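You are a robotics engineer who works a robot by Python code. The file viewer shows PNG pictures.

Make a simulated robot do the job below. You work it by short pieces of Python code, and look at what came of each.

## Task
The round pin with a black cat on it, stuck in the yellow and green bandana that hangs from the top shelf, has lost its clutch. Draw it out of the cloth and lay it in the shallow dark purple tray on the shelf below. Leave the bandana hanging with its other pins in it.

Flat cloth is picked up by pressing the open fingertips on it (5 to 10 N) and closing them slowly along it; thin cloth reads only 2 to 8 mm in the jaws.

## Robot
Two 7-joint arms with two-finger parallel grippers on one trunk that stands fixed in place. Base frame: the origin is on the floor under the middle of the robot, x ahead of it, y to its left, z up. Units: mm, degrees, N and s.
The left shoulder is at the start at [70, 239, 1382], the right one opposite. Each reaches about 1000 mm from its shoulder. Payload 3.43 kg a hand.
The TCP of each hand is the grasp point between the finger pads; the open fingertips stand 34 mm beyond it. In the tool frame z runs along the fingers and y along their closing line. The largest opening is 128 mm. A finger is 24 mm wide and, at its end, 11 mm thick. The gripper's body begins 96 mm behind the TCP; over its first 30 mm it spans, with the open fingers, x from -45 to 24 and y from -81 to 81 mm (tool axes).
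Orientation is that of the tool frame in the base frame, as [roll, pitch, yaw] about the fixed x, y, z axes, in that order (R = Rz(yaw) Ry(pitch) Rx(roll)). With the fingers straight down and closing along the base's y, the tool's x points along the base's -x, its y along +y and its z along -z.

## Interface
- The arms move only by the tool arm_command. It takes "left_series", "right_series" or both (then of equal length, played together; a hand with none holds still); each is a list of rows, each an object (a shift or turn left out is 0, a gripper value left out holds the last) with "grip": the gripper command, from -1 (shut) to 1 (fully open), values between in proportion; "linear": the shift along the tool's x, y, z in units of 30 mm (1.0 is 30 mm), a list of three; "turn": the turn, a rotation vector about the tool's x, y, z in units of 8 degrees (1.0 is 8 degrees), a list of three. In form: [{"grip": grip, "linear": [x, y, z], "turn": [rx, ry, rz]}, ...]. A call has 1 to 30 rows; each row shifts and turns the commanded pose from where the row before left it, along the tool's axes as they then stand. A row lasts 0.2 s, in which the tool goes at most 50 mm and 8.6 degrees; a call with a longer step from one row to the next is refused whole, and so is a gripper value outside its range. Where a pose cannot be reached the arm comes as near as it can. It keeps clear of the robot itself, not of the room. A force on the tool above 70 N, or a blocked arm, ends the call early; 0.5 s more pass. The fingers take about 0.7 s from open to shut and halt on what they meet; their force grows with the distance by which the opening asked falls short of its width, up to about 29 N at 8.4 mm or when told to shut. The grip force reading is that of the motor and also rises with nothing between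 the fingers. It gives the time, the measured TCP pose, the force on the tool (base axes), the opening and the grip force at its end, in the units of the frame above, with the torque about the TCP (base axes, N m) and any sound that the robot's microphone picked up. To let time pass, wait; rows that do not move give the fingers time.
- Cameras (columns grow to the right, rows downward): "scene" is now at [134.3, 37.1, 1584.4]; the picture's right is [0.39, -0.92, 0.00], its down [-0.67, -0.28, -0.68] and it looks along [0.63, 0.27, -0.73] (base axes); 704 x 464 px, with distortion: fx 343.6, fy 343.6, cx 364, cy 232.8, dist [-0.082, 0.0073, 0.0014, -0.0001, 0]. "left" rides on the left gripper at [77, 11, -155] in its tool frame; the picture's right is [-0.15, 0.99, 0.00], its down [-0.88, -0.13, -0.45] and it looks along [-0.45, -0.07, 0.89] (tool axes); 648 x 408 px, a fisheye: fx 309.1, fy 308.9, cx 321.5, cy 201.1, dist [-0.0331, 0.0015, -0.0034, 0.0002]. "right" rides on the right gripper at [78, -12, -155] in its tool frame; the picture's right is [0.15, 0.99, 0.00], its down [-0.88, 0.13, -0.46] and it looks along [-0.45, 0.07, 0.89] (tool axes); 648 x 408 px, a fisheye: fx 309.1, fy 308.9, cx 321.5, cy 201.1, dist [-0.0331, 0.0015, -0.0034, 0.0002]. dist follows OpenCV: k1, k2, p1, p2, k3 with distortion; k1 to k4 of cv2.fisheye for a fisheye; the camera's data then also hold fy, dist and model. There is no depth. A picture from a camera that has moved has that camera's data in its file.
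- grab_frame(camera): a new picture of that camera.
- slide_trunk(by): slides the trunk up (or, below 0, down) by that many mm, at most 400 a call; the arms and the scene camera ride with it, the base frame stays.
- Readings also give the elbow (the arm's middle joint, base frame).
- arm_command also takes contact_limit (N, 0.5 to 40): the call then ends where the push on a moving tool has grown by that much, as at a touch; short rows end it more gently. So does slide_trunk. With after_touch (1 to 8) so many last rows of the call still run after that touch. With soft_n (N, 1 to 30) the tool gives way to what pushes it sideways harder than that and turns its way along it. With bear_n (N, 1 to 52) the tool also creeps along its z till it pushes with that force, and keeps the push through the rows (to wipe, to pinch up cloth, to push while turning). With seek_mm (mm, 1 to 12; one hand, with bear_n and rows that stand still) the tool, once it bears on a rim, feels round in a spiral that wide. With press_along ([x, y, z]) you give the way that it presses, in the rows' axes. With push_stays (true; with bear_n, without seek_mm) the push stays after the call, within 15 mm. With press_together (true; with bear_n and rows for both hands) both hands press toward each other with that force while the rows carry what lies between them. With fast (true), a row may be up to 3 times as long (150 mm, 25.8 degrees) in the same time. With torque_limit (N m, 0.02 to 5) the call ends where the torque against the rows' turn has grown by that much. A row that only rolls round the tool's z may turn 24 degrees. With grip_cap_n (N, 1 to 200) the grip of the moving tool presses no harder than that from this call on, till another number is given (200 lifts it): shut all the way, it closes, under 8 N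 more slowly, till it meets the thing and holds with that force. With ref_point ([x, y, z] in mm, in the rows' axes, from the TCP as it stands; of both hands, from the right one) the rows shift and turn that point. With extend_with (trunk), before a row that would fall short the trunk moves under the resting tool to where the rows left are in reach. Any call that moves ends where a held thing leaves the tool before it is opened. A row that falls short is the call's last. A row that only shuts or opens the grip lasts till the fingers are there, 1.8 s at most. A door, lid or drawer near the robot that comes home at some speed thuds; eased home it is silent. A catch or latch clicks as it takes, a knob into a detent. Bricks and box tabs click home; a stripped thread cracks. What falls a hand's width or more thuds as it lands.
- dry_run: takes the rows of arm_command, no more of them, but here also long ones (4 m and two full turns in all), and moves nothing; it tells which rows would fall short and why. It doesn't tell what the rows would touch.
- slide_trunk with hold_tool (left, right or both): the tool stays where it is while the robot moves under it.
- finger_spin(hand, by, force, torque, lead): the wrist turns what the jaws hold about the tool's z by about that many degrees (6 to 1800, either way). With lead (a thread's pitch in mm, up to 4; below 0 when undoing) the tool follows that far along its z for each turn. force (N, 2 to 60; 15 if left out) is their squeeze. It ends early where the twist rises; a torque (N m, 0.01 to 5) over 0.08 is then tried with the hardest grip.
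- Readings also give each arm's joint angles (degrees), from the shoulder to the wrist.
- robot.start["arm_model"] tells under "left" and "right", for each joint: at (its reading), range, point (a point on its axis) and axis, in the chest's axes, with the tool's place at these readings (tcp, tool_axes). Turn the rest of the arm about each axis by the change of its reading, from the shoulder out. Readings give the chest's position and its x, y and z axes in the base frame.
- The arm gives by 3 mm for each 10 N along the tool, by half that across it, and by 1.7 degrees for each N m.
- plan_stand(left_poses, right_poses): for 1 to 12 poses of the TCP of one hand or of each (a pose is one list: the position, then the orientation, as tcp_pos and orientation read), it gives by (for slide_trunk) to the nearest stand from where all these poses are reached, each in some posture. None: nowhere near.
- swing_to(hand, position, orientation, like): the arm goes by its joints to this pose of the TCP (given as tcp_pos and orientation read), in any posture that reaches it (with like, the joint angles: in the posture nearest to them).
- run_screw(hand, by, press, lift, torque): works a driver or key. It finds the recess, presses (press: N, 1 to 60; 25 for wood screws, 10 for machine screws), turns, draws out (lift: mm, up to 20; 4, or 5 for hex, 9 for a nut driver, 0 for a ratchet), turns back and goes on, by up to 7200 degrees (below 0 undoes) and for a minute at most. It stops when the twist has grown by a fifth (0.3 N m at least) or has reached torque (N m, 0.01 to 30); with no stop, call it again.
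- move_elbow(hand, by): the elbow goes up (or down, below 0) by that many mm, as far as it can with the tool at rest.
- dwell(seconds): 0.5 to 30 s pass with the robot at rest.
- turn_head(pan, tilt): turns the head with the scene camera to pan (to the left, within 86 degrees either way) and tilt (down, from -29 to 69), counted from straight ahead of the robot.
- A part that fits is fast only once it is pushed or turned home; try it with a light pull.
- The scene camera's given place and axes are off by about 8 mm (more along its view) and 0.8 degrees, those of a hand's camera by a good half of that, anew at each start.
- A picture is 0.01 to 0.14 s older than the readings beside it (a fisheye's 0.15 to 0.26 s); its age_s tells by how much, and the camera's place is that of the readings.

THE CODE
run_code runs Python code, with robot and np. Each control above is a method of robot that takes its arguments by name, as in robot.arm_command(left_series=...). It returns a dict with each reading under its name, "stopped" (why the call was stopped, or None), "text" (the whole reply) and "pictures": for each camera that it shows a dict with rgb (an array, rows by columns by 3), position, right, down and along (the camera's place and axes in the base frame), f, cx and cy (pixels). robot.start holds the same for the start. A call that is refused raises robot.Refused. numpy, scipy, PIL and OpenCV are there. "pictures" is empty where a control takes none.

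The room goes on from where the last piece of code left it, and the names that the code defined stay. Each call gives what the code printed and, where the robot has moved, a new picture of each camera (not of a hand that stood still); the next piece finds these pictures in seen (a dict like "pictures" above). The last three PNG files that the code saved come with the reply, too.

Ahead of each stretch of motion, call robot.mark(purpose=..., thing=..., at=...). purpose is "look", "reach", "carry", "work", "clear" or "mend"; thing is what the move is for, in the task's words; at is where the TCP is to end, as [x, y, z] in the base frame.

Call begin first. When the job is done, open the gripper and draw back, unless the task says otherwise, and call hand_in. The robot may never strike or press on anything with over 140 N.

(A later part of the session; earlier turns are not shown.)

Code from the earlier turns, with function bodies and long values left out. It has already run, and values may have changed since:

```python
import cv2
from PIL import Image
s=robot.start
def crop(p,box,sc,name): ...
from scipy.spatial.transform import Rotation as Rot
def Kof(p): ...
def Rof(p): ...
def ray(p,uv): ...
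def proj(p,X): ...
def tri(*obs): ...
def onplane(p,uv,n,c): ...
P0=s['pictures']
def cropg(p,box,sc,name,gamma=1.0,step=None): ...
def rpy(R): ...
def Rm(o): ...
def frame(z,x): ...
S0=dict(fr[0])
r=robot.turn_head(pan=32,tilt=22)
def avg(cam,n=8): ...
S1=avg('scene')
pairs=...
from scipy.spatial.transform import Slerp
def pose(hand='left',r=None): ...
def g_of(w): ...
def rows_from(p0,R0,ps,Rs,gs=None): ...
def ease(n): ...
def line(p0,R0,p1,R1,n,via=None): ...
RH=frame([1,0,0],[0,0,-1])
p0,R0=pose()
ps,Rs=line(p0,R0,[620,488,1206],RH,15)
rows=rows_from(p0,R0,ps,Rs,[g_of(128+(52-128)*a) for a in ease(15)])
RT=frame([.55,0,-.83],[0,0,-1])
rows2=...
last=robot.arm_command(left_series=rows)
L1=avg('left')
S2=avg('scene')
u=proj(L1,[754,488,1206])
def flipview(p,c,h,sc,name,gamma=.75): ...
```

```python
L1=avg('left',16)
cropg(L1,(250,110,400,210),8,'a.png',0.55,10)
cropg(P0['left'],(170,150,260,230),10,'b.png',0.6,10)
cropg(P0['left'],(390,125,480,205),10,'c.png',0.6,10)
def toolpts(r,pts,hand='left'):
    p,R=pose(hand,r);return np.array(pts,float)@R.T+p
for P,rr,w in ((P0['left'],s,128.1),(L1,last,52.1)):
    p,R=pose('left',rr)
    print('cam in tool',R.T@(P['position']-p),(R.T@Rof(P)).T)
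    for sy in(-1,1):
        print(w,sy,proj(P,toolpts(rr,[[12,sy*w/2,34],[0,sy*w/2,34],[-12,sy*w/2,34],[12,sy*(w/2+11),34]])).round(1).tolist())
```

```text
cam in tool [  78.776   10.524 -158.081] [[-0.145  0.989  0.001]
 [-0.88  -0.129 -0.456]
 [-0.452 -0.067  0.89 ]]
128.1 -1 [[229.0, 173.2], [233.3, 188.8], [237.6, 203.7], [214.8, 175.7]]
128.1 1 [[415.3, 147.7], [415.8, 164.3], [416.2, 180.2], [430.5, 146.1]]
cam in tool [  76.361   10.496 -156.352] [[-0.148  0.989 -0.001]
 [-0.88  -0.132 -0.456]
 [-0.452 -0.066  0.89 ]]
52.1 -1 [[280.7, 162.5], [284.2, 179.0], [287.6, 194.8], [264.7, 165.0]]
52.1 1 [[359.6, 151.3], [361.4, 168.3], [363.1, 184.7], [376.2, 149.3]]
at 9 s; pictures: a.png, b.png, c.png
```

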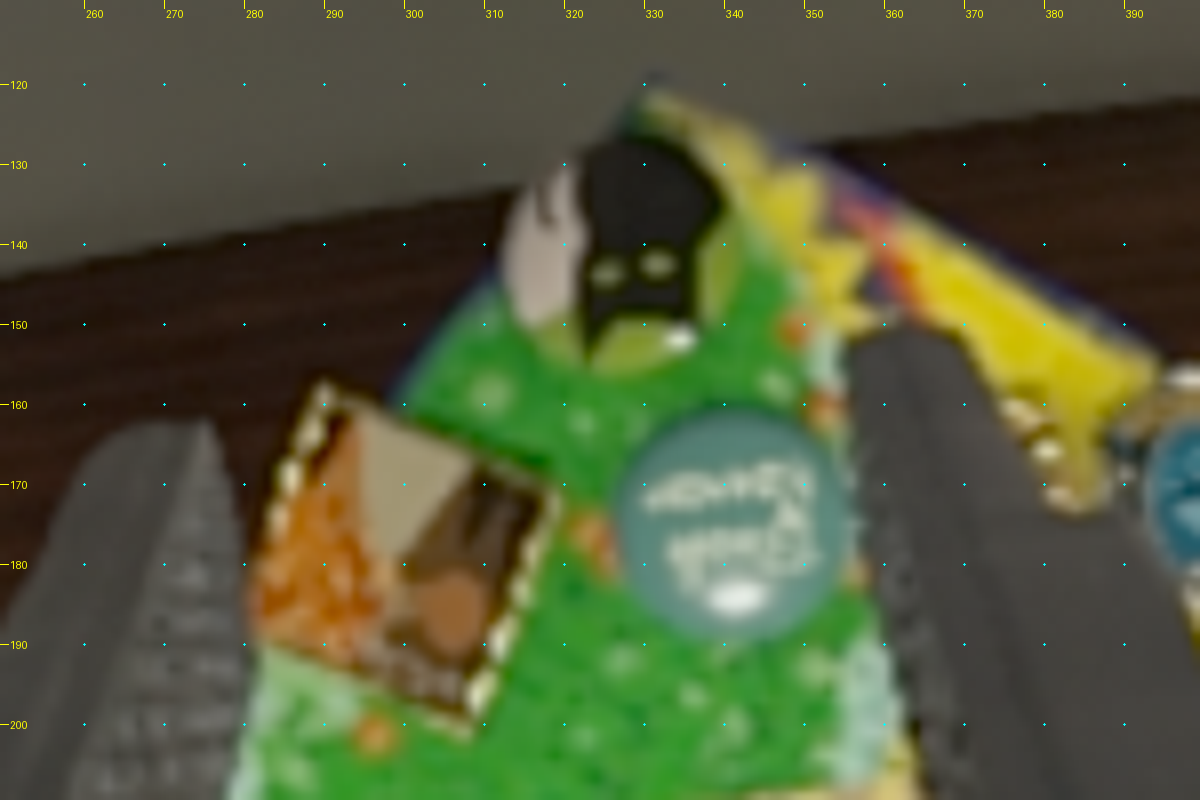

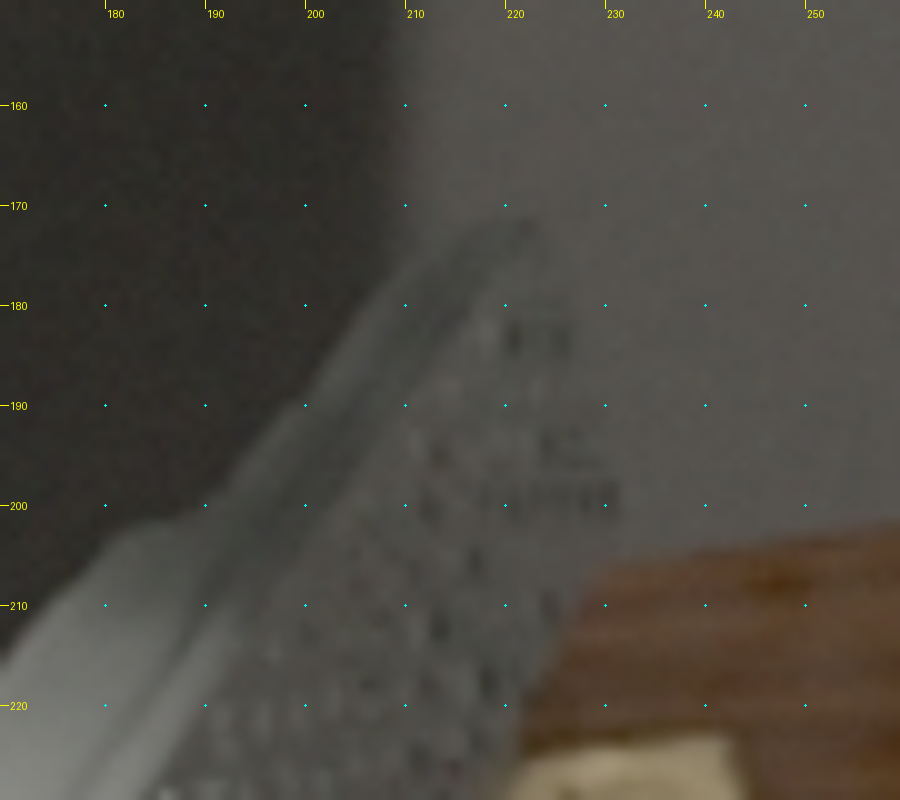

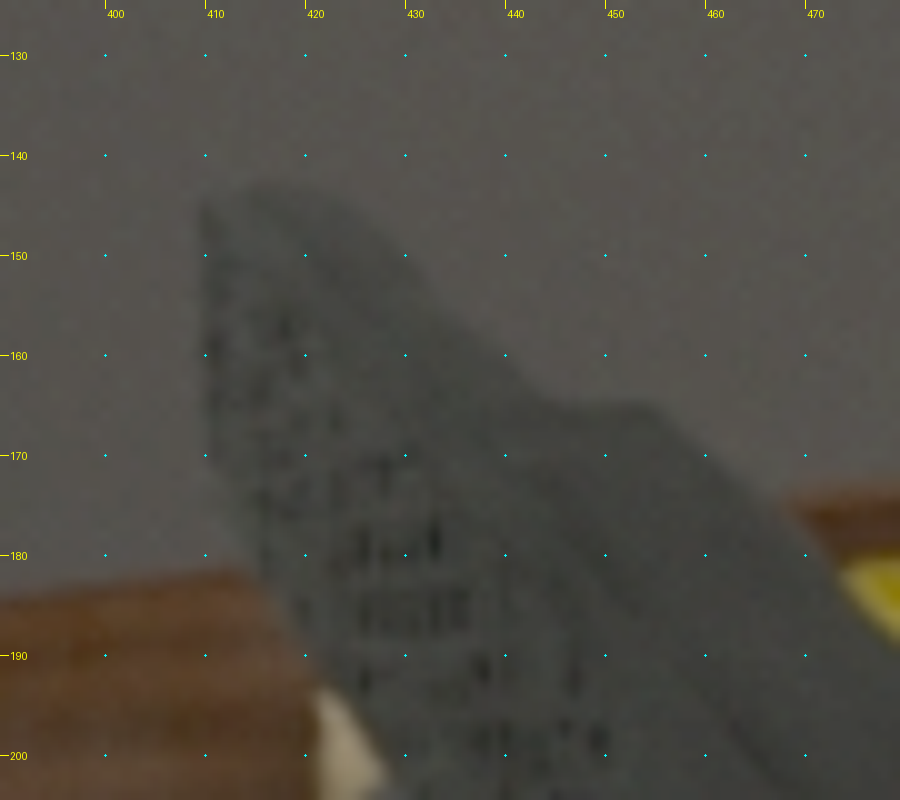

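```python
Lp={'cat':(327.2,141.4),'teal':(341.3,175.3),'spot2':(296.5,201.3)}
for k in Lp:
    print(k,*tri((S0,pairs[k][0]),(S1,pairs[k][1]),(L1,Lp[k])))
R2=avg('right',2)
print(R2['position'],S1['position'],S2['position'],S0['position'],L1['position'])
print(list(seen.keys()),[ (k,v['position']) for k,v in seen.items()])
# rectify all views on the plane x=757
def rect(P,x,yr,zr,res=1.0):
    ys=np.arange(yr[1],yr[0],-res);zs=np.arange(zr[1],zr[0],-res)
    Y,Z=np.meshgrid(ys,zs);X=np.stack([np.full(Y.size,x,float),Y.ravel(),Z.ravel()],1)
    uv=proj(P,X).astype(np.float32).reshape(*Y.shape,2)
    return np.clip(cv2.remap(np.asarray(P['rgb'],np.float32),uv[...,0],uv[...,1],cv2.INTER_CUBIC),0,255)
def save(a,name,g=.7): Image.fromarray((255*(a/255)**g).astype(np.uint8)).save(name)
save(np.hstack([rect(P,755,(380,640),(1150,1400),.6) for P in (S0,S2,L1)]),'a.png')
cropg(L1,(0,0,648,300),2.2,'b.png',0.55,20)
```

```text
cat [ 748.729  486.885 1211.067] [2.730886001941483, 3.880582477469274, 6.478092882313167]
teal [ 746.431  496.359 1248.064] [2.677970819761161, 3.0721973600356787, 5.45781948936011]
spot2 [ 748.719  446.135 1270.572] [3.439068368784081, 3.086539573636786, 6.131771475146273]
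[ 361.5   40.2 1297.7] [ 140.6   57.2 1405.7] [ 141.1   57.2 1405.7] [ 134.3   37.1 1584.4] [ 461.5  498.5 1132.8]
['scene', 'right', 'left'] [('scene', array([ 141.1,   57.2, 1405.7])), ('right', array([ 361.5,   40.2, 1297.7])), ('left', array([ 461.5,  498.5, 1132.8]))]
at 9 s; pictures: a.png, b.png
```

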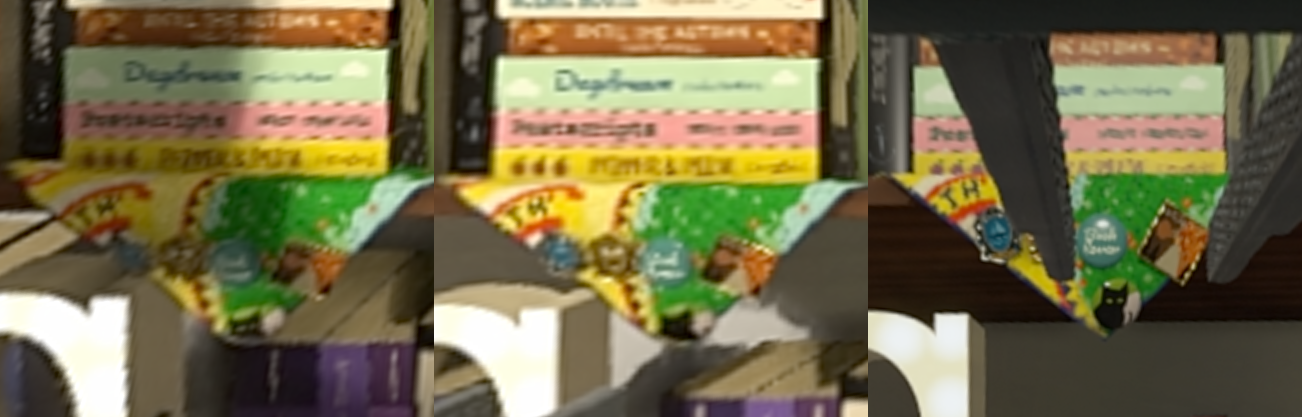

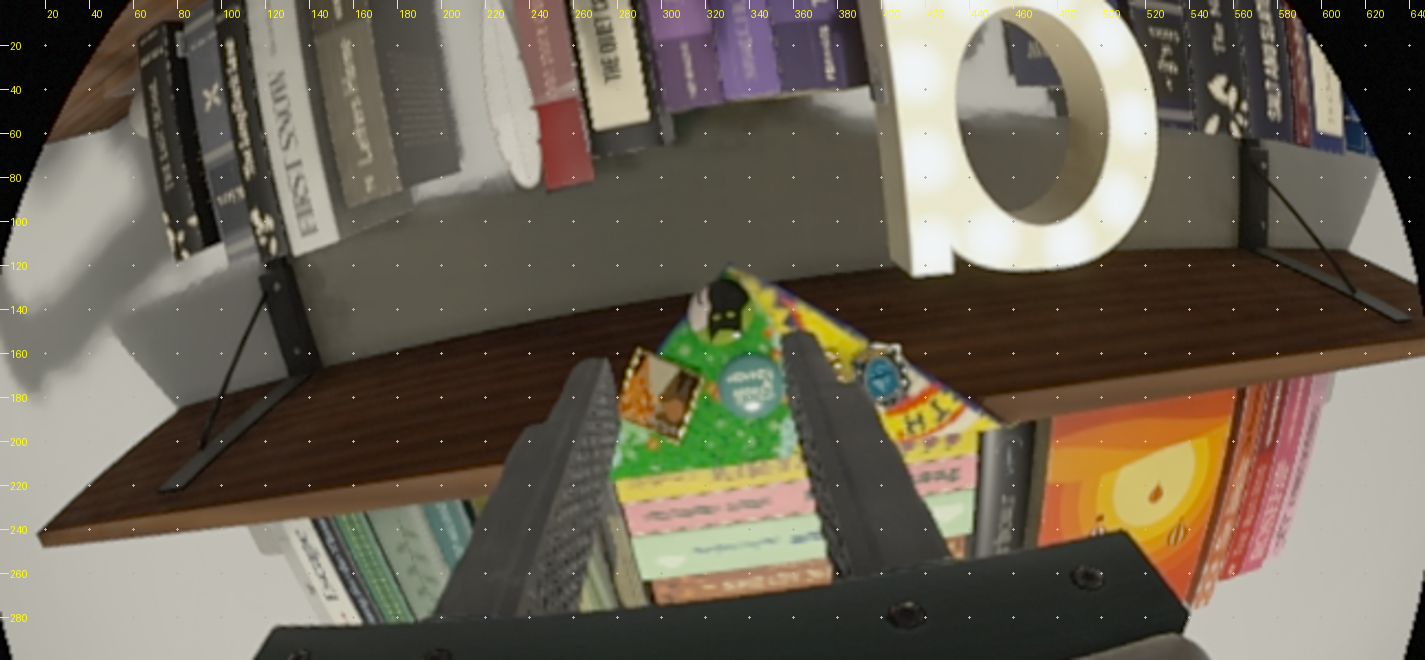

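```python
from scipy.optimize import least_squares
S2=avg('scene',16)
save(np.hstack([rect(P,755,(440,540),(1180,1275),.2) for P in (S0,S2,L1)]),'a.png',.6)
def rays(p,uv):
    pt=np.array(uv,float).reshape(-1,1,2)
    if p['model']=='fisheye': n=cv2.fisheye.undistortPoints(pt,Kof(p),np.array(p['dist'],float))
    else: n=cv2.undistortPointsIter(pt,Kof(p),np.array(p['dist'],float),None,None,(3,100,1e-9))
    d=np.c_[n[:,0],np.ones(len(n))]@Rof(p).T; return d/np.linalg.norm(d,axis=1)[:,None]
cropg(S0,(274,97,304,121),30,'b.png',.6,5)
cropg(S2,(331,177,361,201),30,'c.png',.6,5)
```

```text
at 9 s; pictures: a.png, b.png, c.png
```

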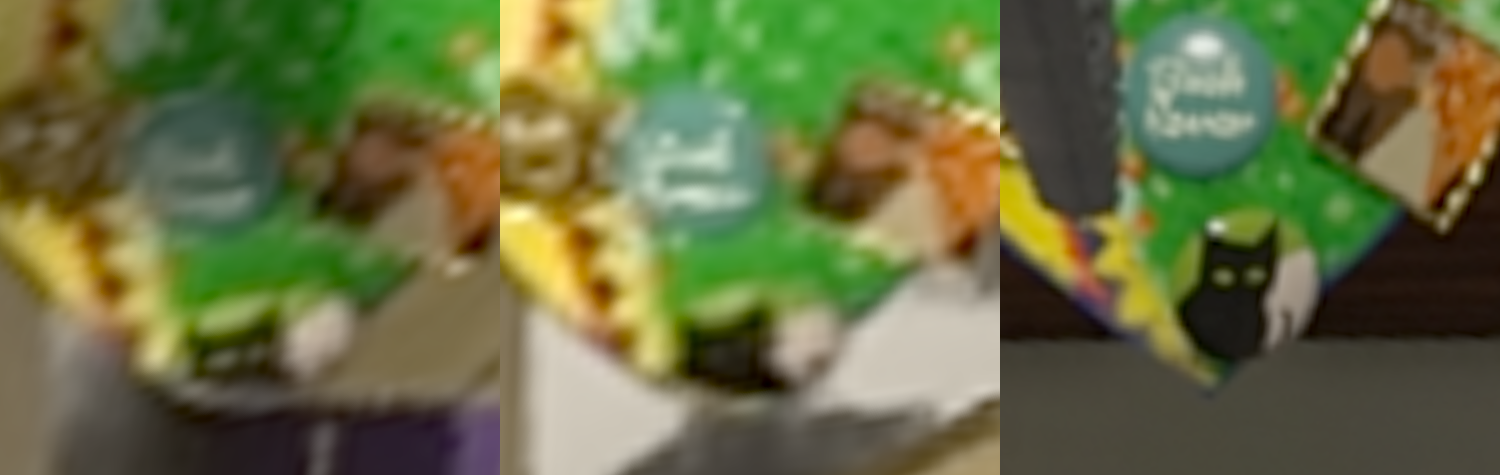

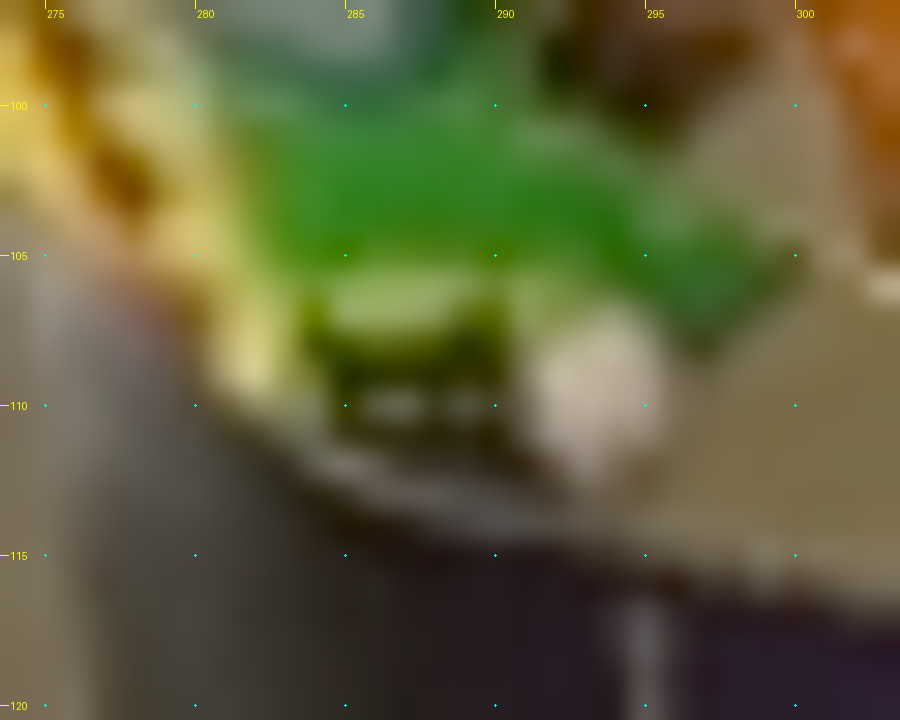

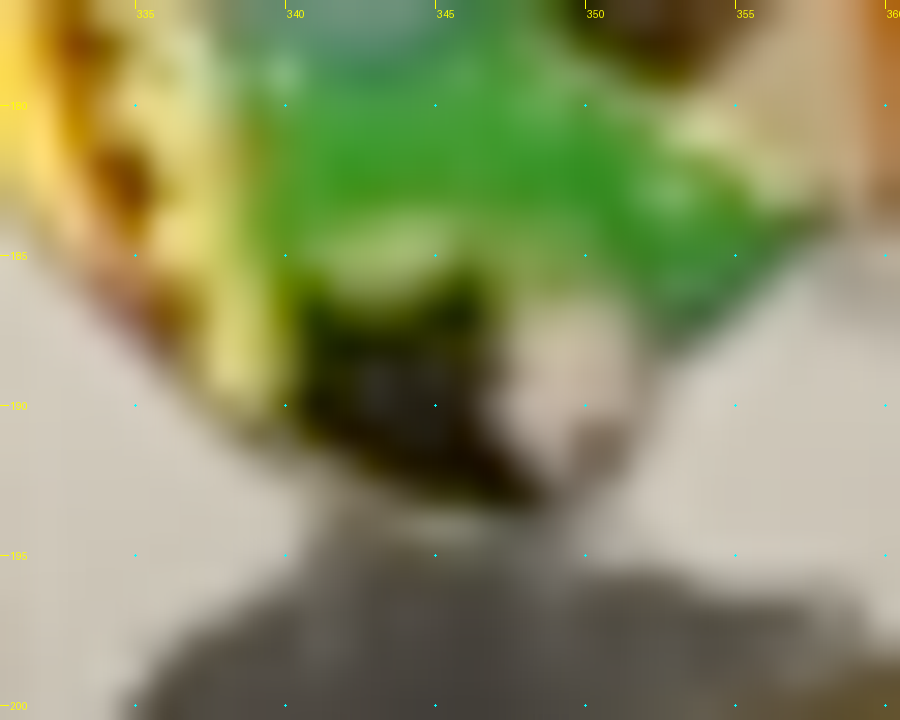

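```python
from scipy.ndimage import gaussian_filter, map_coordinates
def nrm(t,y):  # direction into the pin: pitch up t, yaw left y
    t,y=np.radians([t,y]);return np.array([np.cos(t)*np.cos(y),np.cos(t)*np.sin(y),np.sin(t)])
def samp(img,uv): return np.stack([map_coordinates(img[...,c],[uv[:,1],uv[:,0]],order=1) for c in range(3)],1)
def fitplane(Pref,c,rad,X0,views,blur=1.6,vb=0.4,x0=(15,0)):
    g=np.array([(c[0]+i,c[1]+j) for i in np.arange(-rad,rad+.1,.7) for j in np.arange(-rad,rad+.1,.7) if i*i+j*j<=rad*rad])
    ref=samp(gaussian_filter(np.asarray(Pref['rgb'],float),(blur,blur,0)),g); D=rays(Pref,g);o=Pref['position']
    oc,dc=ray(Pref,c);Xc=oc+dc*((np.array(X0)-oc)@dc)
    ims=[gaussian_filter(np.asarray(P['rgb'],float),(vb,vb,0)) for P,_ in views]
    def f(q):
        n=nrm(q[0],q[1]);X=o+D*(((Xc-o)@n)/(D@n))[:,None];res=[]
        for k,(P,u) in enumerate(views):
            uv=proj(P,X)-proj(P,Xc)+np.array(u)+q[2+2*k:4+2*k];v=samp(ims[k],uv)
            for ch in range(3):
                A=np.c_[v[:,ch],np.ones(len(v))];res.append(A@np.linalg.lstsq(A,ref[:,ch],rcond=None)[0]-ref[:,ch])
        return np.concatenate(res)
    q=least_squares(f,[*x0]+[0.01]*(2*len(views)),x_scale=[10,10]+[1]*(2*len(views)),loss='soft_l1',f_scale=10)
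    return q.x,np.sqrt(np.mean(q.fun**2))
for rad in (12,14,16):
    print('cat',rad,fitplane(L1,Lp['cat'],rad,[752,485,1212],[(S0,(289,109.3)),(S2,(346,189))]))
    print('  ',fitplane(L1,Lp['cat'],rad,[752,485,1212],[(S0,(289,109.3))]),fitplane(L1,Lp['cat'],rad,[752,485,1212],[(S2,(346,189))]))
print('teal',fitplane(L1,Lp['teal'],14,[748,496,1248],[(S0,pairs['teal'][0]),(S2,pairs['teal'][1])],x0=(0,0)))
print('sq',fitplane(L1,(300,179),16,[748,455,1245],[(S0,(299,98.5)),(S2,(357.5,175.5))],x0=(0,0)))
```

```text
cat 12 (array([28.461, 18.461, -0.107,  0.641, -0.988,  0.308]), np.float64(5.7521444512949405))
   (array([27.657, 19.521, -0.109,  0.634]), np.float64(5.871059872861872)) (array([29.372, 17.192, -0.985,  0.332]), np.float64(5.562620611400363))
cat 14 (array([28.604, 16.403, -0.003,  0.539, -0.856,  0.073]), np.float64(7.965630377633913))
   (array([27.935, 18.107, -0.016,  0.537]), np.float64(7.783552563637352)) (array([29.065, 14.759, -0.852,  0.085]), np.float64(8.041524004817887))
cat 16 (array([26.793, 16.626,  0.145,  0.431, -0.843, -0.192]), np.float64(12.058750571732977))
   (array([26.184, 18.189,  0.135,  0.429]), np.float64(11.166629296456557)) (array([27.299, 14.562, -0.832, -0.189]), np.float64(12.805229153216356))
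teal (array([16.086, -0.809, -2.129, -0.452, -0.579,  1.327]), np.float64(20.5871574599682))
sq (array([19.377,  6.368, -0.166,  0.056, -0.568,  0.31 ]), np.float64(9.486731294377176))
at 9 s; pictures: none, as the robot has not moved
```

```python
# nominal camera in tool
yaw=np.radians(8.45);tl=np.radians(27.15)
al=np.array([-np.sin(tl)*np.cos(yaw),-np.sin(tl)*np.sin(yaw),np.cos(tl)]);ri=np.array([-np.sin(yaw),np.cos(yaw),0]);
Rtc=np.stack([ri,np.cross(al,ri),al],1);ttc=np.array([77.3,11.3,-155.])
def orth(R):
    U,_,V=np.linalg.svd(R);return U@V
def tool_from_cam(P):
    R=orth(Rof(P))@Rtc.T;return P['position']-R@ttc,R
for P,w in ((P0['left'],128.1),(L1,52.1)):
    p,R=tool_from_cam(P);print(p,rpy(R))
    print(proj(P,np.array([[12,-w/2,34],[12,w/2,34]])@R.T+p))
print(onplane(L1,Lp['cat'],[1,0,0],752))
cropg(S2,(290,180,350,235),16,'a.png',.5,5)
p,R=tool_from_cam(L1)
print(proj(S2,np.array([[12,-26,34],[-12,-26,34],[12,-37,34],[-12,-37,34],[12,26,34],[-12,26,34]])@R.T+p))
pin=np.array([752,487,1216.]);n=nrm(26,14);RG=frame(n,[0,0,-1])
p0,R0=pose()
tgt=pin-n*72
ps,Rs=line(p0,R0,tgt,RG,7)
rows=rows_from(p0,R0,ps,Rs)
print(tgt,robot.dry_run(left_series=rows_from(p0,R0,ps+[pin-n*28],Rs+[RG]))['text'])
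```

```text
[ 349.955  546.095 1359.793] [-179.866   -0.099 -179.883]
[[226.269 173.372]
 [415.377 146.93 ]]
[ 616.331  486.796 1210.377] [60.096 89.764 60.049]
[[279.764 164.685]
 [358.978 153.576]]
[ 752.     491.153 1216.982]
[[327.266 206.423]
 [326.812 194.679]
 [331.73  207.351]
 [331.331 195.519]
 [307.138 202.251]
 [306.454 190.907]]
[ 689.209  471.344 1184.437] every row is in reach
at 9 s; pictures: scene, a.png
```

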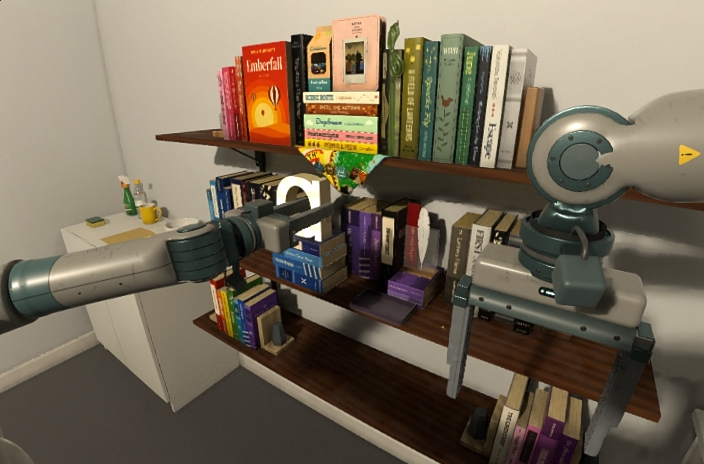

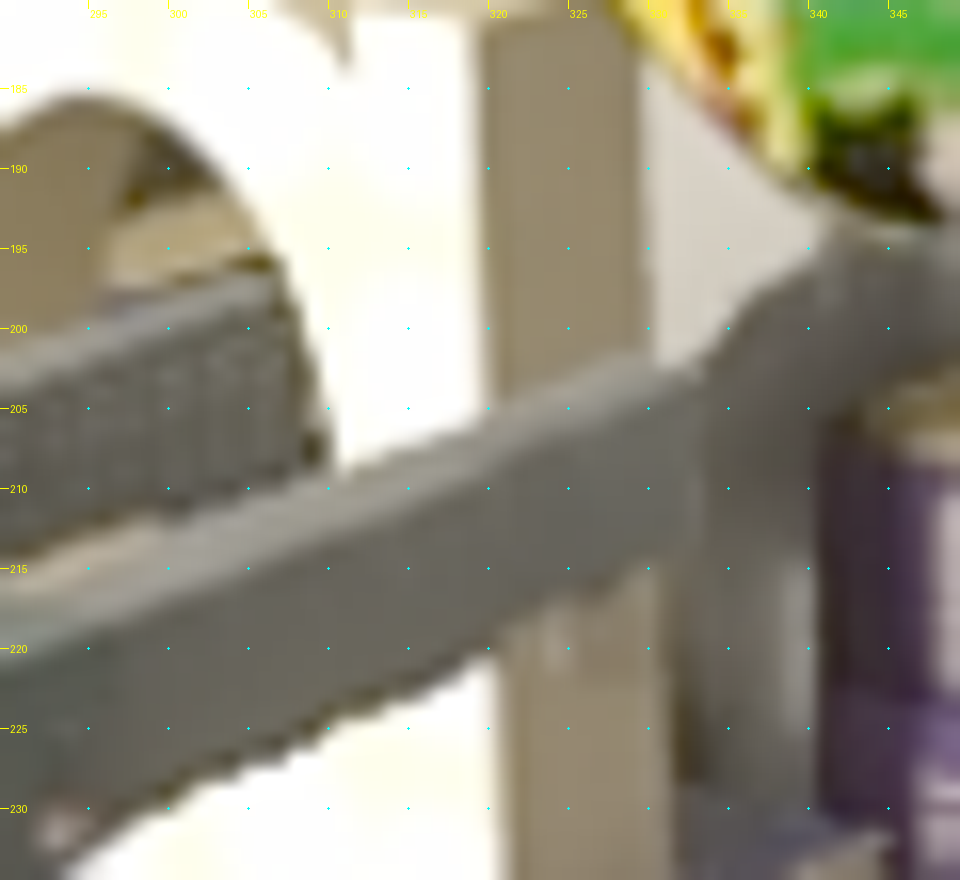

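```python
pin,e=tri((S2,(345.2-1.7,189.2-6.5)),(L1,(327.2+3.5,141.4+1.8)));print(pin,e)
assert abs(pin[0]-755)<15 and abs(pin[1]-493)<10
n=nrm(26,14);RG=frame(n,[0,0,-1])
p0,R0=tool_from_cam(L1)
tgt=pin-n*69
ps,Rs=line(p0,R0,tgt,RG,7)
robot.mark(purpose='reach',thing='round pin with a black cat',at=[float(a) for a in tgt])
r1=last
last=robot.arm_command(left_series=rows_from(p0,R0,ps,Rs,[g_of(46)]*7))
print(tgt,rpy(RG));print(last['text'])
L2=avg('left',16);S3=avg('scene',16);r2=last
p,R=tool_from_cam(L2);print(p,rpy(R))
cropg(L2,(250,110,400,230),8,'a.png',0.55,10)
cropg(S3,(300,150,390,240),11,'b.png',.55,5)
```

```text
[ 753.962  494.259 1219.922] [0.03375402183370918, 0.03375402183356158]
[ 693.787  479.255 1189.675] [ 0. 64. 14.]
time_s: 11.0
left_tcp_pos: [696.0, 479.0, 1188.2]
left_orientation: [0.2, 64.1, 14.1]
left_wrist_force: [-0.1, -0.6, -0.2]
left_wrist_torque: [0.0, -0.01, -0.03]
left_grip_width: 45.8
left_grasp_force: 0.0
left_joint angles: [42.8, 66.7, -42.7, 117.1, -39.3, -55.1, 96.4]
left_elbow: [218.4, 627.6, 1038.3]
right_tcp_pos: [439.0, 50.9, 1142.2]
right_orientation: [-179.9, -0.2, 180.0]
right_wrist_force: [-0.2, -0.2, -0.1]
right_wrist_torque: [-0.01, -0.04, 0.02]
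right_grip_width: 128.1
right_grasp_force: 0.0
right_joint angles: [129.6, 10.2, -100.1, 106.7, -52.8, 78.3, -90.9]
right_elbow: [404.9, -283.7, 1430.3]
left joints allow a turn about the tool's z of: [290.0, -240.0]
trunk travel left (down, up): [-642.0, 298.0]
chest position: [4.7, 1.3, 1161.1]
chest axes: [[1.0, 0.0, -0.0035], [-0.0001, 1.0, -0.0019], [0.0035, 0.0019, 1.0]]
head pan, tilt: [32.0, 22.0]
[ 694.902  479.782 1189.519] [-0.102 64.008 13.98 ]
at 11 s; pictures: scene, left, a.png, b.png
```

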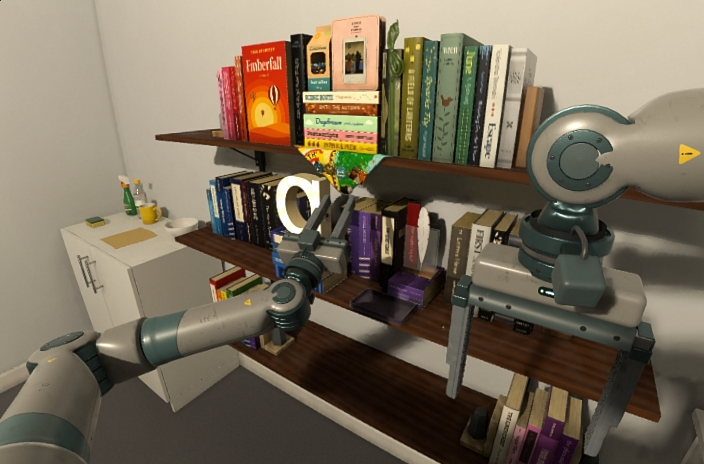

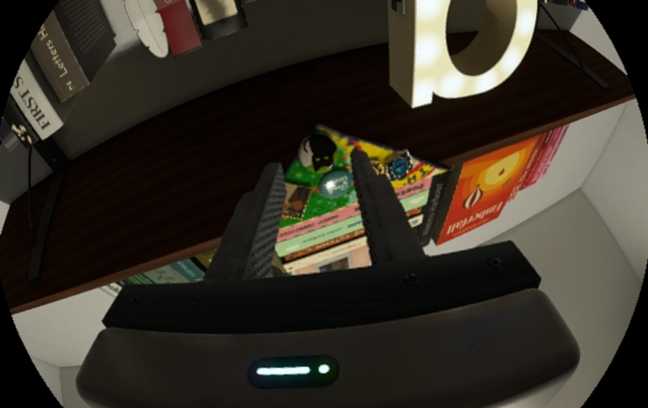

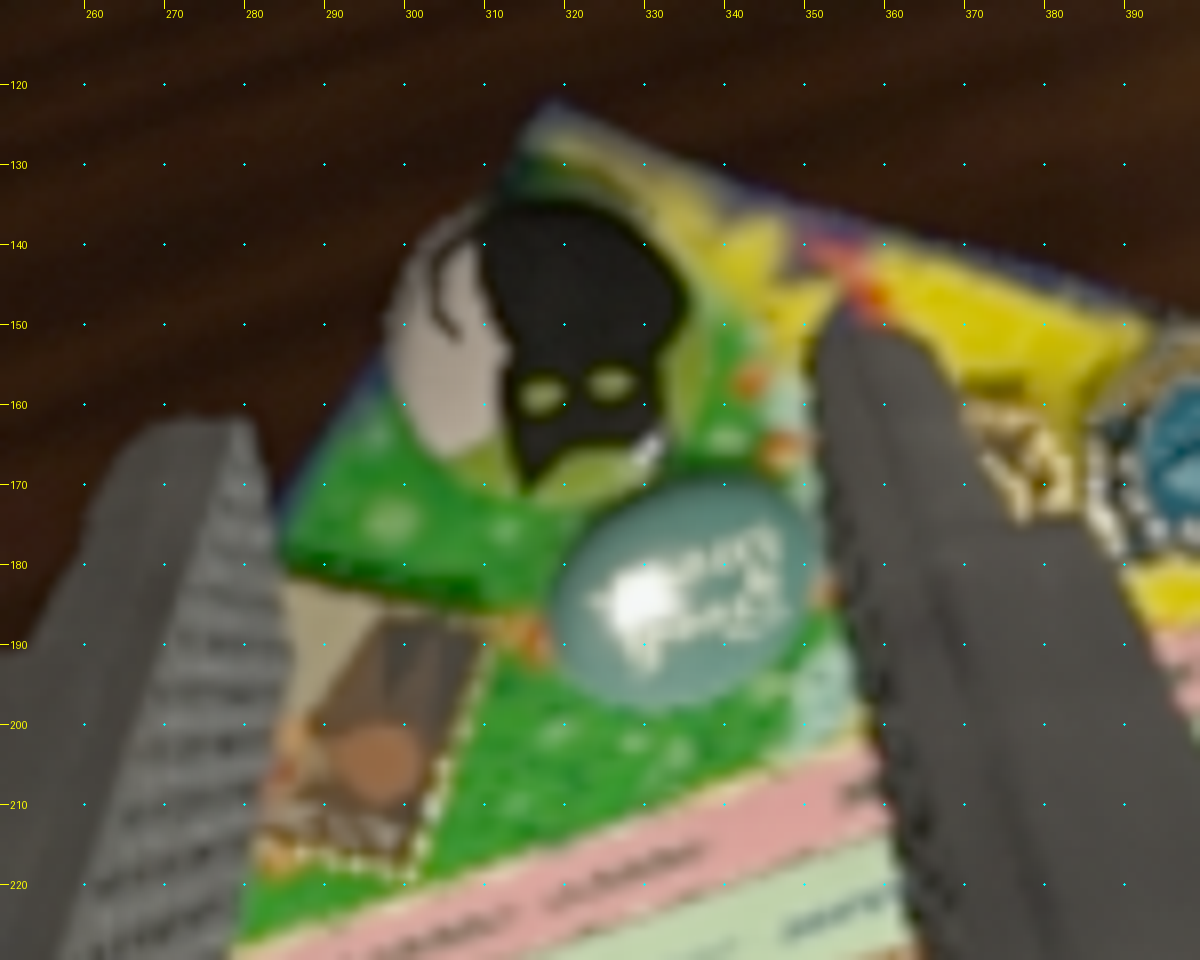

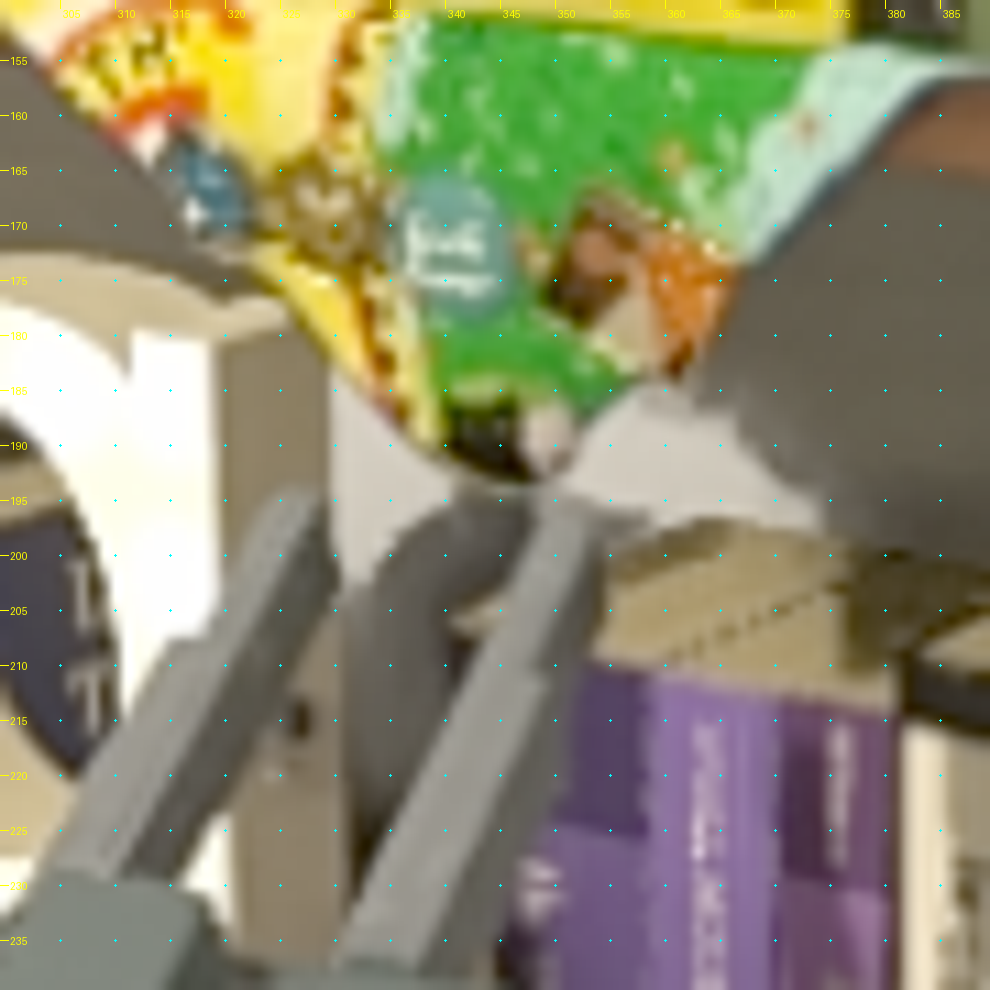

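```python
def gray8(a): return (255*(np.clip(a,0,255)/255)**.6).astype(np.uint8)
def rectuv(P,x,yr,zr,res,pt):
    pt=np.atleast_2d(pt);X=np.c_[np.full(len(pt),x),yr[1]-pt[:,0]*res,zr[1]-pt[:,1]*res];return proj(P,X)
def sift_match(Pa,Pb,x,yr,zr,res,tol=12):
    sf=cv2.SIFT_create(contrastThreshold=.02)
    A,B=[gray8(rect(P,x,yr,zr,res)) for P in (Pa,Pb)]
    ka,da=sf.detectAndCompute(A,None);kb,db=sf.detectAndCompute(B,None)
    out=[]
    for m,m2 in cv2.BFMatcher().knnMatch(da,db,k=2):
        if m.distance<.75*m2.distance:
            ua=rectuv(Pa,x,yr,zr,res,np.array(ka[m.queryIdx].pt));ub=rectuv(Pb,x,yr,zr,res,np.array(kb[m.trainIdx].pt))
            X,e=tri((Pa,ua),(Pb,ub))
            if e[0]<tol and 720<X[0]<1100 and not any(np.linalg.norm(ua-o[0])<1.5 for o in out): out.append((ua,ub,X,e[0]))
    return out
M12=sift_match(L1,L2,790,(-100,1100),(1000,1600),1.0,4)
print(len(M12))
for m in M12: print(m[0].round(1),m[1].round(1),m[2].round(1),round(m[3],2))
man={'eyeA':((325.3,143.6),(317.2,158.8)),'eyeB':((331.6,142.4),(325.8,157.3)),'ear':((323,155),(315.5,170.5)),'tail':((318.3,137.5),(306.3,151.3)),'c1':((310.7,158.8),(298.3,174.7)),'c2':((322.3,162.2),(312.6,175.7)),'o1':((348.6,150.8),(343.4,157)),'w':((346.2,157.6),(340.3,164.2)),'o2':((352,160.5),(347,165.5)),'tip':((331.3,119.5),(318.5,122)),'sp2':((296.5,201.3),(284,217)),'c3':((327,192.2),(319,201)),'sq':((308.5,201.5),(301,219.5)),'catc':((327.2,141.4),(317.9,153.8)),'teal':((341.3,175.3),(335,183.3))}
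p,R=tool_from_cam(L2)
for k,(a,b) in man.items():
    X,e=tri((L1,a),(L2,b));print(k,X.round(1),round(e[0],2),(R.T@(X-p)).round(1))
```

```text
83
[613.4 108. ] [571.5  23.7] [1060.7 1336.2 1263.6] 1.41
[586.9 228.4] [550.8 159.1] [ 794.8  947.1 1432.1] 0.11
[589.5 218.9] [554.4 152. ] [ 793.9  945.4 1410.9] 0.25
[592.9 206.4] [559.  142.7] [ 792.6  943.1 1384. ] 0.64
[582.1 243. ] [544.5 171. ] [ 792.9  943.5 1463.4] 0.63
[583.9 235.5] [547.4 165. ] [ 793.7  943.  1446.4] 0.12
[583.1 231.7] [547.4 161.8] [ 795.1  938.  1437.2] 0.38
[578.5 246. ] [541.  173.8] [ 793.2  934.2 1468.2] 0.68
[579.9 234.4] [544.  164.8] [ 794.7  928.9 1441.5] 0.18
[586.5 208.2] [553.1 144.6] [ 795.   926.5 1386.3] 0.58
[571.2 255.8] [533.4 181.9] [ 794.1  921.7 1488.9] 0.83
[570.6 250.8] [534.  178.1] [ 794.6  915.2 1475.4] 0.2
[572.9 224.6] [538.4 160.7] [ 791.5  891.4 1411.8] 1.86
[561.8 255.4] [525.7 183.2] [ 794.6  891.2 1480. ] 0.5
[573.  213.3] [540.9 151.7] [ 792.2  884.4 1387.7] 0.98
[556.  261.1] [520.7 187.9] [ 794.8  880.  1490. ] 0.38
[554.2 266.1] [518.6 192.5] [ 792.   876.3 1499.1] 0.11
[548.8 265.6] [514.  192.8] [ 793.8  861.6 1494.9] 0.1
[552.  252.5] [517.6 183.4] [ 794.1  858.1 1464.4] 0.7
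[547.  199.7] [523.5 149.7] [ 778.8  797.  1341.6] 0.33
[525.2 224.3] [501.3 171.9] [ 779.4  762.  1377.2] 0.14
[522.7 221.3] [499.3 170.1] [ 780.1  756.1 1371.4] 0.02
[499.6 231.8] [478.2 182.1] [ 780.5  716.2 1381.5] 0.6
[480.7 221.1] [462.9 179.3] [ 778.2  679.  1355.6] 0.18
[486.3 109.8] [486.6  81.2] [ 783.   680.  1207.6] 0.17
[476.9 216.3] [460.5 176. ] [ 778.7  672.6 1347.1] 0.57
[438.1  52.5] [450.3  31.2] [ 772.1  616.6 1140.9] 1.46
[433.8 180.8] [430.4 165.4] [ 758.3  601.7 1277.4] 0.7
[429.8 120.8] [428.4 100.5] [ 782.7  606.6 1215.8] 0.57
[430.1 181.3] [426.7 166.7] [ 758.2  597.2 1277.4] 0.72
[429.8 189.1] [425.5 173.4] [ 757.5  596.7 1286.6] 0.71
[429.3 177.4] [426.3 163.5] [ 758.7  596.4 1272.9] 0.69
[427.9 187.4] [423.8 172.3] [ 757.8  594.5 1284.3] 0.7
[425.8 174. ] [423.4 160.6] [ 759.8  592.9 1268.7] 0.87
[424.7 187.6] [420.5 173.2] [ 758.1  590.7 1284.2] 0.67
[421.9 115.5] [420.5  96.7] [ 782.5  597.4 1209. ] 0.45
[424.1 183.2] [420.9 169.8] [ 757.5  590.  1278.4] 0.81
[422.2 187.9] [418.3 173.7] [ 758.2  588.  1284.1] 0.91
[419.1 179.9] [416.3 167.9] [ 758.2  584.5 1274. ] 0.85
[417.8 189.8] [413.7 176.4] [ 758.1  582.8 1285.7] 0.85
[404.7 161. ] [403.5 154.6] [ 759.3  569.2 1250.6] 0.67
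[362.1 244.7] [350.2 225.2] [ 774.9  516.1 1360.3] 1.2
[360.8 233.1] [349.4 216.5] [ 775.6  516.2 1343.1] 1.47
[346.2 134.7] [340.7 140.4] [ 762.5  512.2 1215.2] 1.5
[349.8 169.6] [345.4 177. ] [ 755.3  510.8 1250.6] 1.24
[346.2 157.5] [339.9 164.5] [ 760.2  508.8 1238.8] 1.18
[348.2 174.1] [344.4 182.1] [ 753.4  508.7 1254.5] 1.44
[347.1 204.4] [341.2 202.2] [ 762.2  504.7 1293.5] 2.52
[333.8 147.1] [327.9 162. ] [ 752.8  497.7 1223.7] 1.03
[335.9 196.5] [328.5 202.3] [ 757.6  492.7 1280.2] 1.3
[335.5 202.8] [329.8 204.9] [ 759.7  492.6 1288.3] 2.7
[332.9 196.8] [325.4 203.6] [ 756.9  489.5 1279.6] 1.37
[334.8 236.7] [322.8 225.9] [ 775.5  484.3 1343.2] 1.54
[334.1 233.5] [322.1 223.6] [ 775.6  484.  1338.5] 1.66
[311.5 184.7] [303.7 202.6] [ 750.2  470.3 1259.3] 1.58
[301.4 180.3] [290.1 199.9] [ 753.9  460.2 1254.5] 1.41
[294.  265.2] [281.9 257.9] [ 773.3  426.3 1378.7] 1.6
[223.7   3.6] [147.7   4.8] [ 727.9  426.9 1067.8] 3.27
[164.8  48. ] [55.  44.3] [ 889.4  279.  1067.5] 2.99
[212.  229.4] [193.7 259.2] [ 760.   342.8 1302.9] 3.37
[165.1  69.8] [62.  70.4] [ 897.5  267.1 1099.9] 2.38
[159.5  92.2] [ 62.1 100. ] [ 896.9  247.9 1131.1] 1.52
[200.4 230.1] [178.8 262.2] [ 763.1  324.5 1303.7] 2.75
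[140.6  99.8] [ 43.7 119.8] [ 880.6  220.4 1133. ] 2.1
[135.9  86.1] [ 32.4 106.2] [ 880.2  217.9 1109.5] 2.08
[134.7  80.9] [ 28.8 100.2] [ 881.6  216.9 1100.7] 2.15
[132.8  78.3] [25.7 97.7] [ 882.8  213.6 1095.5] 2.32
[131.   72.4] [20.9 92.8] [ 877.7  215.9 1085.6] 2.15
[137.3 101.6] [ 41.  124.1] [ 876.2  216.6 1134. ] 2.39
[135.3 110.9] [ 42.7 134.1] [ 880.7  205.3 1147.4] 2.5
[127.7 100.3] [ 28.7 124. ] [ 887.7  190.  1126.4] 2.22
[121.9 100.6] [ 22.1 128. ] [ 882.3  181.7 1123.3] 2.07
[123.7 111.3] [ 28.8 139. ] [ 881.9  180.3 1141.1] 2.12
[118.5  97.7] [ 17.  126.3] [ 881.7  176.5 1116.6] 2.11
[119.6 105.7] [ 21.4 134.8] [ 881.4  174.7 1129.7] 1.88
[121.  111.2] [ 25.6 138.9] [ 886.5  171.1 1139.6] 2.2
[118.9 108.8] [ 22.2 138.2] [ 882.4  171.  1134.4] 2.06
[116.9 104.7] [ 18.5 134.6] [ 881.7  169.9 1126.7] 2.33
[113.2  93.9] [  9.7 124.1] [ 882.1  167.2 1107.1] 2.38
[116.1 107.5] [ 18.6 137.8] [ 882.6  165.7 1130.5] 2.19
[114.8 103. ] [ 15.2 133. ] [ 884.1  164.3 1122.5] 2.25
[160.  234.2] [135.2 275.5] [ 763.6  262.4 1303.5] 3.83
[113.4 109. ] [ 14.8 137.4] [ 897.8  145.8 1130.7] 1.29
eyeA [ 755.5  490.2 1219.6] 1.34 [-0.2 -4.7 68.3]
eyeB [ 753.2  496.5 1218.6] 1.34 [ 0.4  2.  67.2]
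ear [ 754.6  486.5 1230.7] 1.68 [-10.9  -8.   71.6]
tail [ 761.2  484.  1213.9] 1.34 [  6.7 -12.   69.4]
c1 [ 760.   473.  1234.8] 1.47 [-13.7 -22.4  75.2]
c2 [ 758.6  484.1 1239.8] 1.34 [-17.6 -11.3  78.5]
o1 [ 760.5  512.4 1232. ] 1.43 [-6.8 15.6 83. ]
w [ 760.4  509.  1238.9] 1.39 [-13.5  12.4  85.1]
o2 [ 760.2  514.6 1242.8] 1.42 [-16.5  17.8  87.9]
tip [ 773.6  499.6 1199.9] 1.52 [26.2  0.1 77.5]
sp2 [ 757.7  449.8 1279.7] 1.2 [-57.5 -44.4  87.7]
c3 [ 757.5  484.2 1273.6] 1.51 [-48.5 -11.   92.4]
sq [ 746.6  463.9 1276.3] 1.11 [-57.7 -28.   79.6]
catc [ 759.7  492.2 1218.8] 1.3 [ 2.5 -3.7 72.1]
teal [ 757.1  501.4 1256.4] 1.28 [-31.4   5.8  88.3]
at 11 s; pictures: none, as the robot has not moved
```

```python
def multi(items,name):
    ims=[]
    for P,box,sc,g in items:
        cropg(P,box,sc,'/tmp/t.png',g,5);ims.append(Image.open('/tmp/t.png').copy())
    W=sum(i.width for i in ims)+5*len(ims);H=max(i.height for i in ims);o=Image.new('RGB',(W,H));x=0
    for i in ims:o.paste(i,(x,0));x+=i.width+5
    o.save(name)
L0=P0['left']
st=np.clip((L0['rgb'].astype(float)-50)*5,0,255)
multi([(st,(202,162,242,212),12,1),(L1,(254,153,294,203),12,.5),(L2,(258,153,298,203),12,.5)],'a.png')
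multi([(st,(399,135,439,185),12,1),(L1,(344,141,384,191),12,.5),(L2,(340,141,380,191),12,.5)],'b.png')
MS=sift_match(S2,L1,790,(-100,1100),(1000,1600),1.2,12)+[]
print(len(MS))
MS3=sift_match(S3,L2,790,(-100,1100),(1000,1600),1.2,12);print(len(MS3))
MS0=sift_match(S0,S2,790,(-100,1300),(500,1600),1.4,5);print(len(MS0))
for m in MS: print(m[0].round(1),m[1].round(1),m[2].round(1),round(m[3],2))
```

```text
68
43
307
[216.5  81.1] [586.7 240.8] [ 779.3  937.8 1447.3] 0.85
[219.7  88.2] [585.9 232.4] [ 781.6  929.5 1428.5] 0.46
[220.7  91.8] [586.9 228.3] [ 781.   926.9 1418.8] 0.98
[222.   85.5] [580.7 238. ] [ 778.3  913.5 1434.9] 0.44
[226.5 107.7] [586.5 208.4] [ 782.1  910.  1376.3] 0.39
[223.1  69.9] [571.2 255.8] [ 781.7  905.6 1474.8] 0.56
[230.4 127.7] [588.4 187.7] [ 762.6  877.1 1324.4] 0.04
[238.  187.2] [600.7  54.3] [ 855.3  998.7 1119.3] 0.2
[230.4 123.5] [588.4 187.7] [ 777.9  895.8 1333.9] 0.38
[225.8  73.9] [570.6 250.8] [ 785.   901.6 1464.4] 1.09
[243.7 193.7] [592.   42.6] [ 852.1  968.3 1101.8] 0.98
[235.6 111.8] [574.7 206.6] [ 780.3  870.9 1365.5] 0.67
[233.4  89.8] [566.8 236.5] [ 779.9  870.  1422.6] 1.01
[236.3  94.8] [564.5 231.3] [ 779.4  859.1 1409.5] 0.59
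[233.6  68.3] [556.  261.2] [ 783.1  864.5 1476.5] 1.32
[235.6  85.3] [561.6 242.3] [ 781.7  861.6 1433.7] 1.2
[235.1  57.3] [548.  273.5] [ 783.4  854.  1502.7] 1.22
[236.   64.7] [550.6 266.6] [ 782.1  852.4 1484.7] 1.64
[236.8  58. ] [546.1 273.3] [ 783.7  848.2 1500.6] 1.41
[239.2  78.1] [552.2 252.4] [ 782.2  844.5 1451.2] 1.15
[241.7  98.5] [558.  228.1] [ 780.4  840.  1399.8] 0.73
[244.4 115. ] [561.9 204.8] [ 781.6  837.2 1357.4] 0.49
[251.5 100. ] [539.4 236.6] [ 767.2  786.7 1395.9] 0.82
[263.7 194.4] [560.1  42.3] [ 852.   873.8 1113.4] 0.89
[255.6 101.1] [533.8 236.3] [ 768.7  774.6 1393.4] 1.55
[265.5 196. ] [557.  40.] [ 849.2  863.5 1110.5] 1.15
[268.6 188. ] [550.6  56.6] [ 848.1  844.5 1139.1] 1.08
[262.4 112.3] [525.2 224.3] [ 766.4  749.7 1366.3] 1.08
[270.3 189.8] [549.2  51.6] [ 857.   848.7 1131. ] 2.07
[276.  121.8] [501.6 216.8] [ 764.7  702.7 1344.7] 1.2
[275.2 111.3] [499.6 231.9] [ 766.   704.3 1369.4] 1.36
[306.4 154.1] [433.6 188.3] [ 744.8  593.9 1277.9] 2.67
[312.7 181.4] [429.9 120.8] [ 766.1  597.8 1209.3] 3.46
[341.6 157.8] [344.6 200.9] [ 747.8  497.3 1278.8] 4.01
[343.2 158.6] [341.1 200. ] [ 748.6  493.8 1277.4] 4.16
[347.3 135.8] [320.1 231.2] [ 747.7  472.6 1320.4] 5.71
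[347.9 165. ] [326.9 192. ] [ 747.2  480.5 1265.3] 4.24
[349.6 128.8] [342.2 240.7] [ 764.9  487.9 1339.4] 4.89
[356.  175.6] [301.2 180.3] [ 743.   457.2 1246.2] 4.82
[358.6 136.8] [320.1 231.2] [ 766.   464.7 1323.5] 3.91
[360. 177.] [293.1 177.9] [ 746.3  449.1 1243.7] 4.9
[364.7 229.9] [335.2   8.3] [ 884.7  522.7 1063.2] 6.96
[371.1 135.2] [296.9 237.5] [ 767.6  435.4 1328.9] 4.54
[388.  230.6] [276.8  30.8] [ 871.   443.3 1083.2] 7.26
[418.5 228.9] [240.2  45.5] [ 918.8  379.5 1086.8] 8.61
[458.1 231.7] [169.9  82.1] [ 890.6  267.4 1112.9] 8.67
[458.6 242.9] [165.   65.7] [ 893.   263.5 1084.7] 9.1
[459.6 235.8] [166.3  76.6] [ 891.8  262.8 1102.8] 8.48
[459.3 240.3] [165.   69.7] [ 892.6  262.5 1091.4] 8.7
[460.9 238.7] [163.8  73.4] [ 892.5  259.2 1096.3] 8.74
[457.1 271.3] [153.9  22.8] [ 892.4  258.1 1010.1] 9.01
[462.5 232.2] [164.5  83.9] [ 891.8  257.  1113.1] 8.3
[475.6 242.9] [138.5  85.8] [ 874.   219.7 1101.9] 8.89
[486.9 156.1] [136.6 242.5] [ 771.8  198.  1311.2] 7.21
[489.5 135.5] [146.4 261.8] [ 772.4  198.  1346.6] 6.94
[477.8 230.6] [142.2 103.7] [ 874.3  218.7 1131.5] 8.48
[487.7 153.6] [137.5 245.1] [ 772.   197.3 1315.6] 7.31
[489.6 138.1] [144.7 259.1] [ 772.8  197.3 1342. ] 6.69
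[475.3 251.5] [135.   73.5] [ 874.7  217.7 1080.8] 9.02
[478.1 233.7] [140.6  99.8] [ 874.6  217.1 1124.4] 8.74
[477.8 240.8] [137.3  90.4] [ 874.   215.4 1108.1] 8.91
[492.6 125. ] [149.5 271.1] [ 772.3  194.7 1364.4] 6.75
[478.4 238.6] [137.8  93.6] [ 874.2  214.9 1113.3] 8.89
[477.6 247.1] [134.7  80.9] [ 875.   214.  1092.2] 8.73
[478.4 249.7] [132.8  78.3] [ 874.8  211.4 1086.7] 8.99
[480.2 244.2] [133.4  87.2] [ 874.4  209.2 1100.9] 8.91
[481.7 237.4] [135.3  97.3] [ 874.7  208.2 1117.5] 8.87
[488.7 226. ] [ 77.9 180.4] [ 738.2  170.2 1193.4] 5.28
at 11 s; pictures: a.png, t.png, b.png
```

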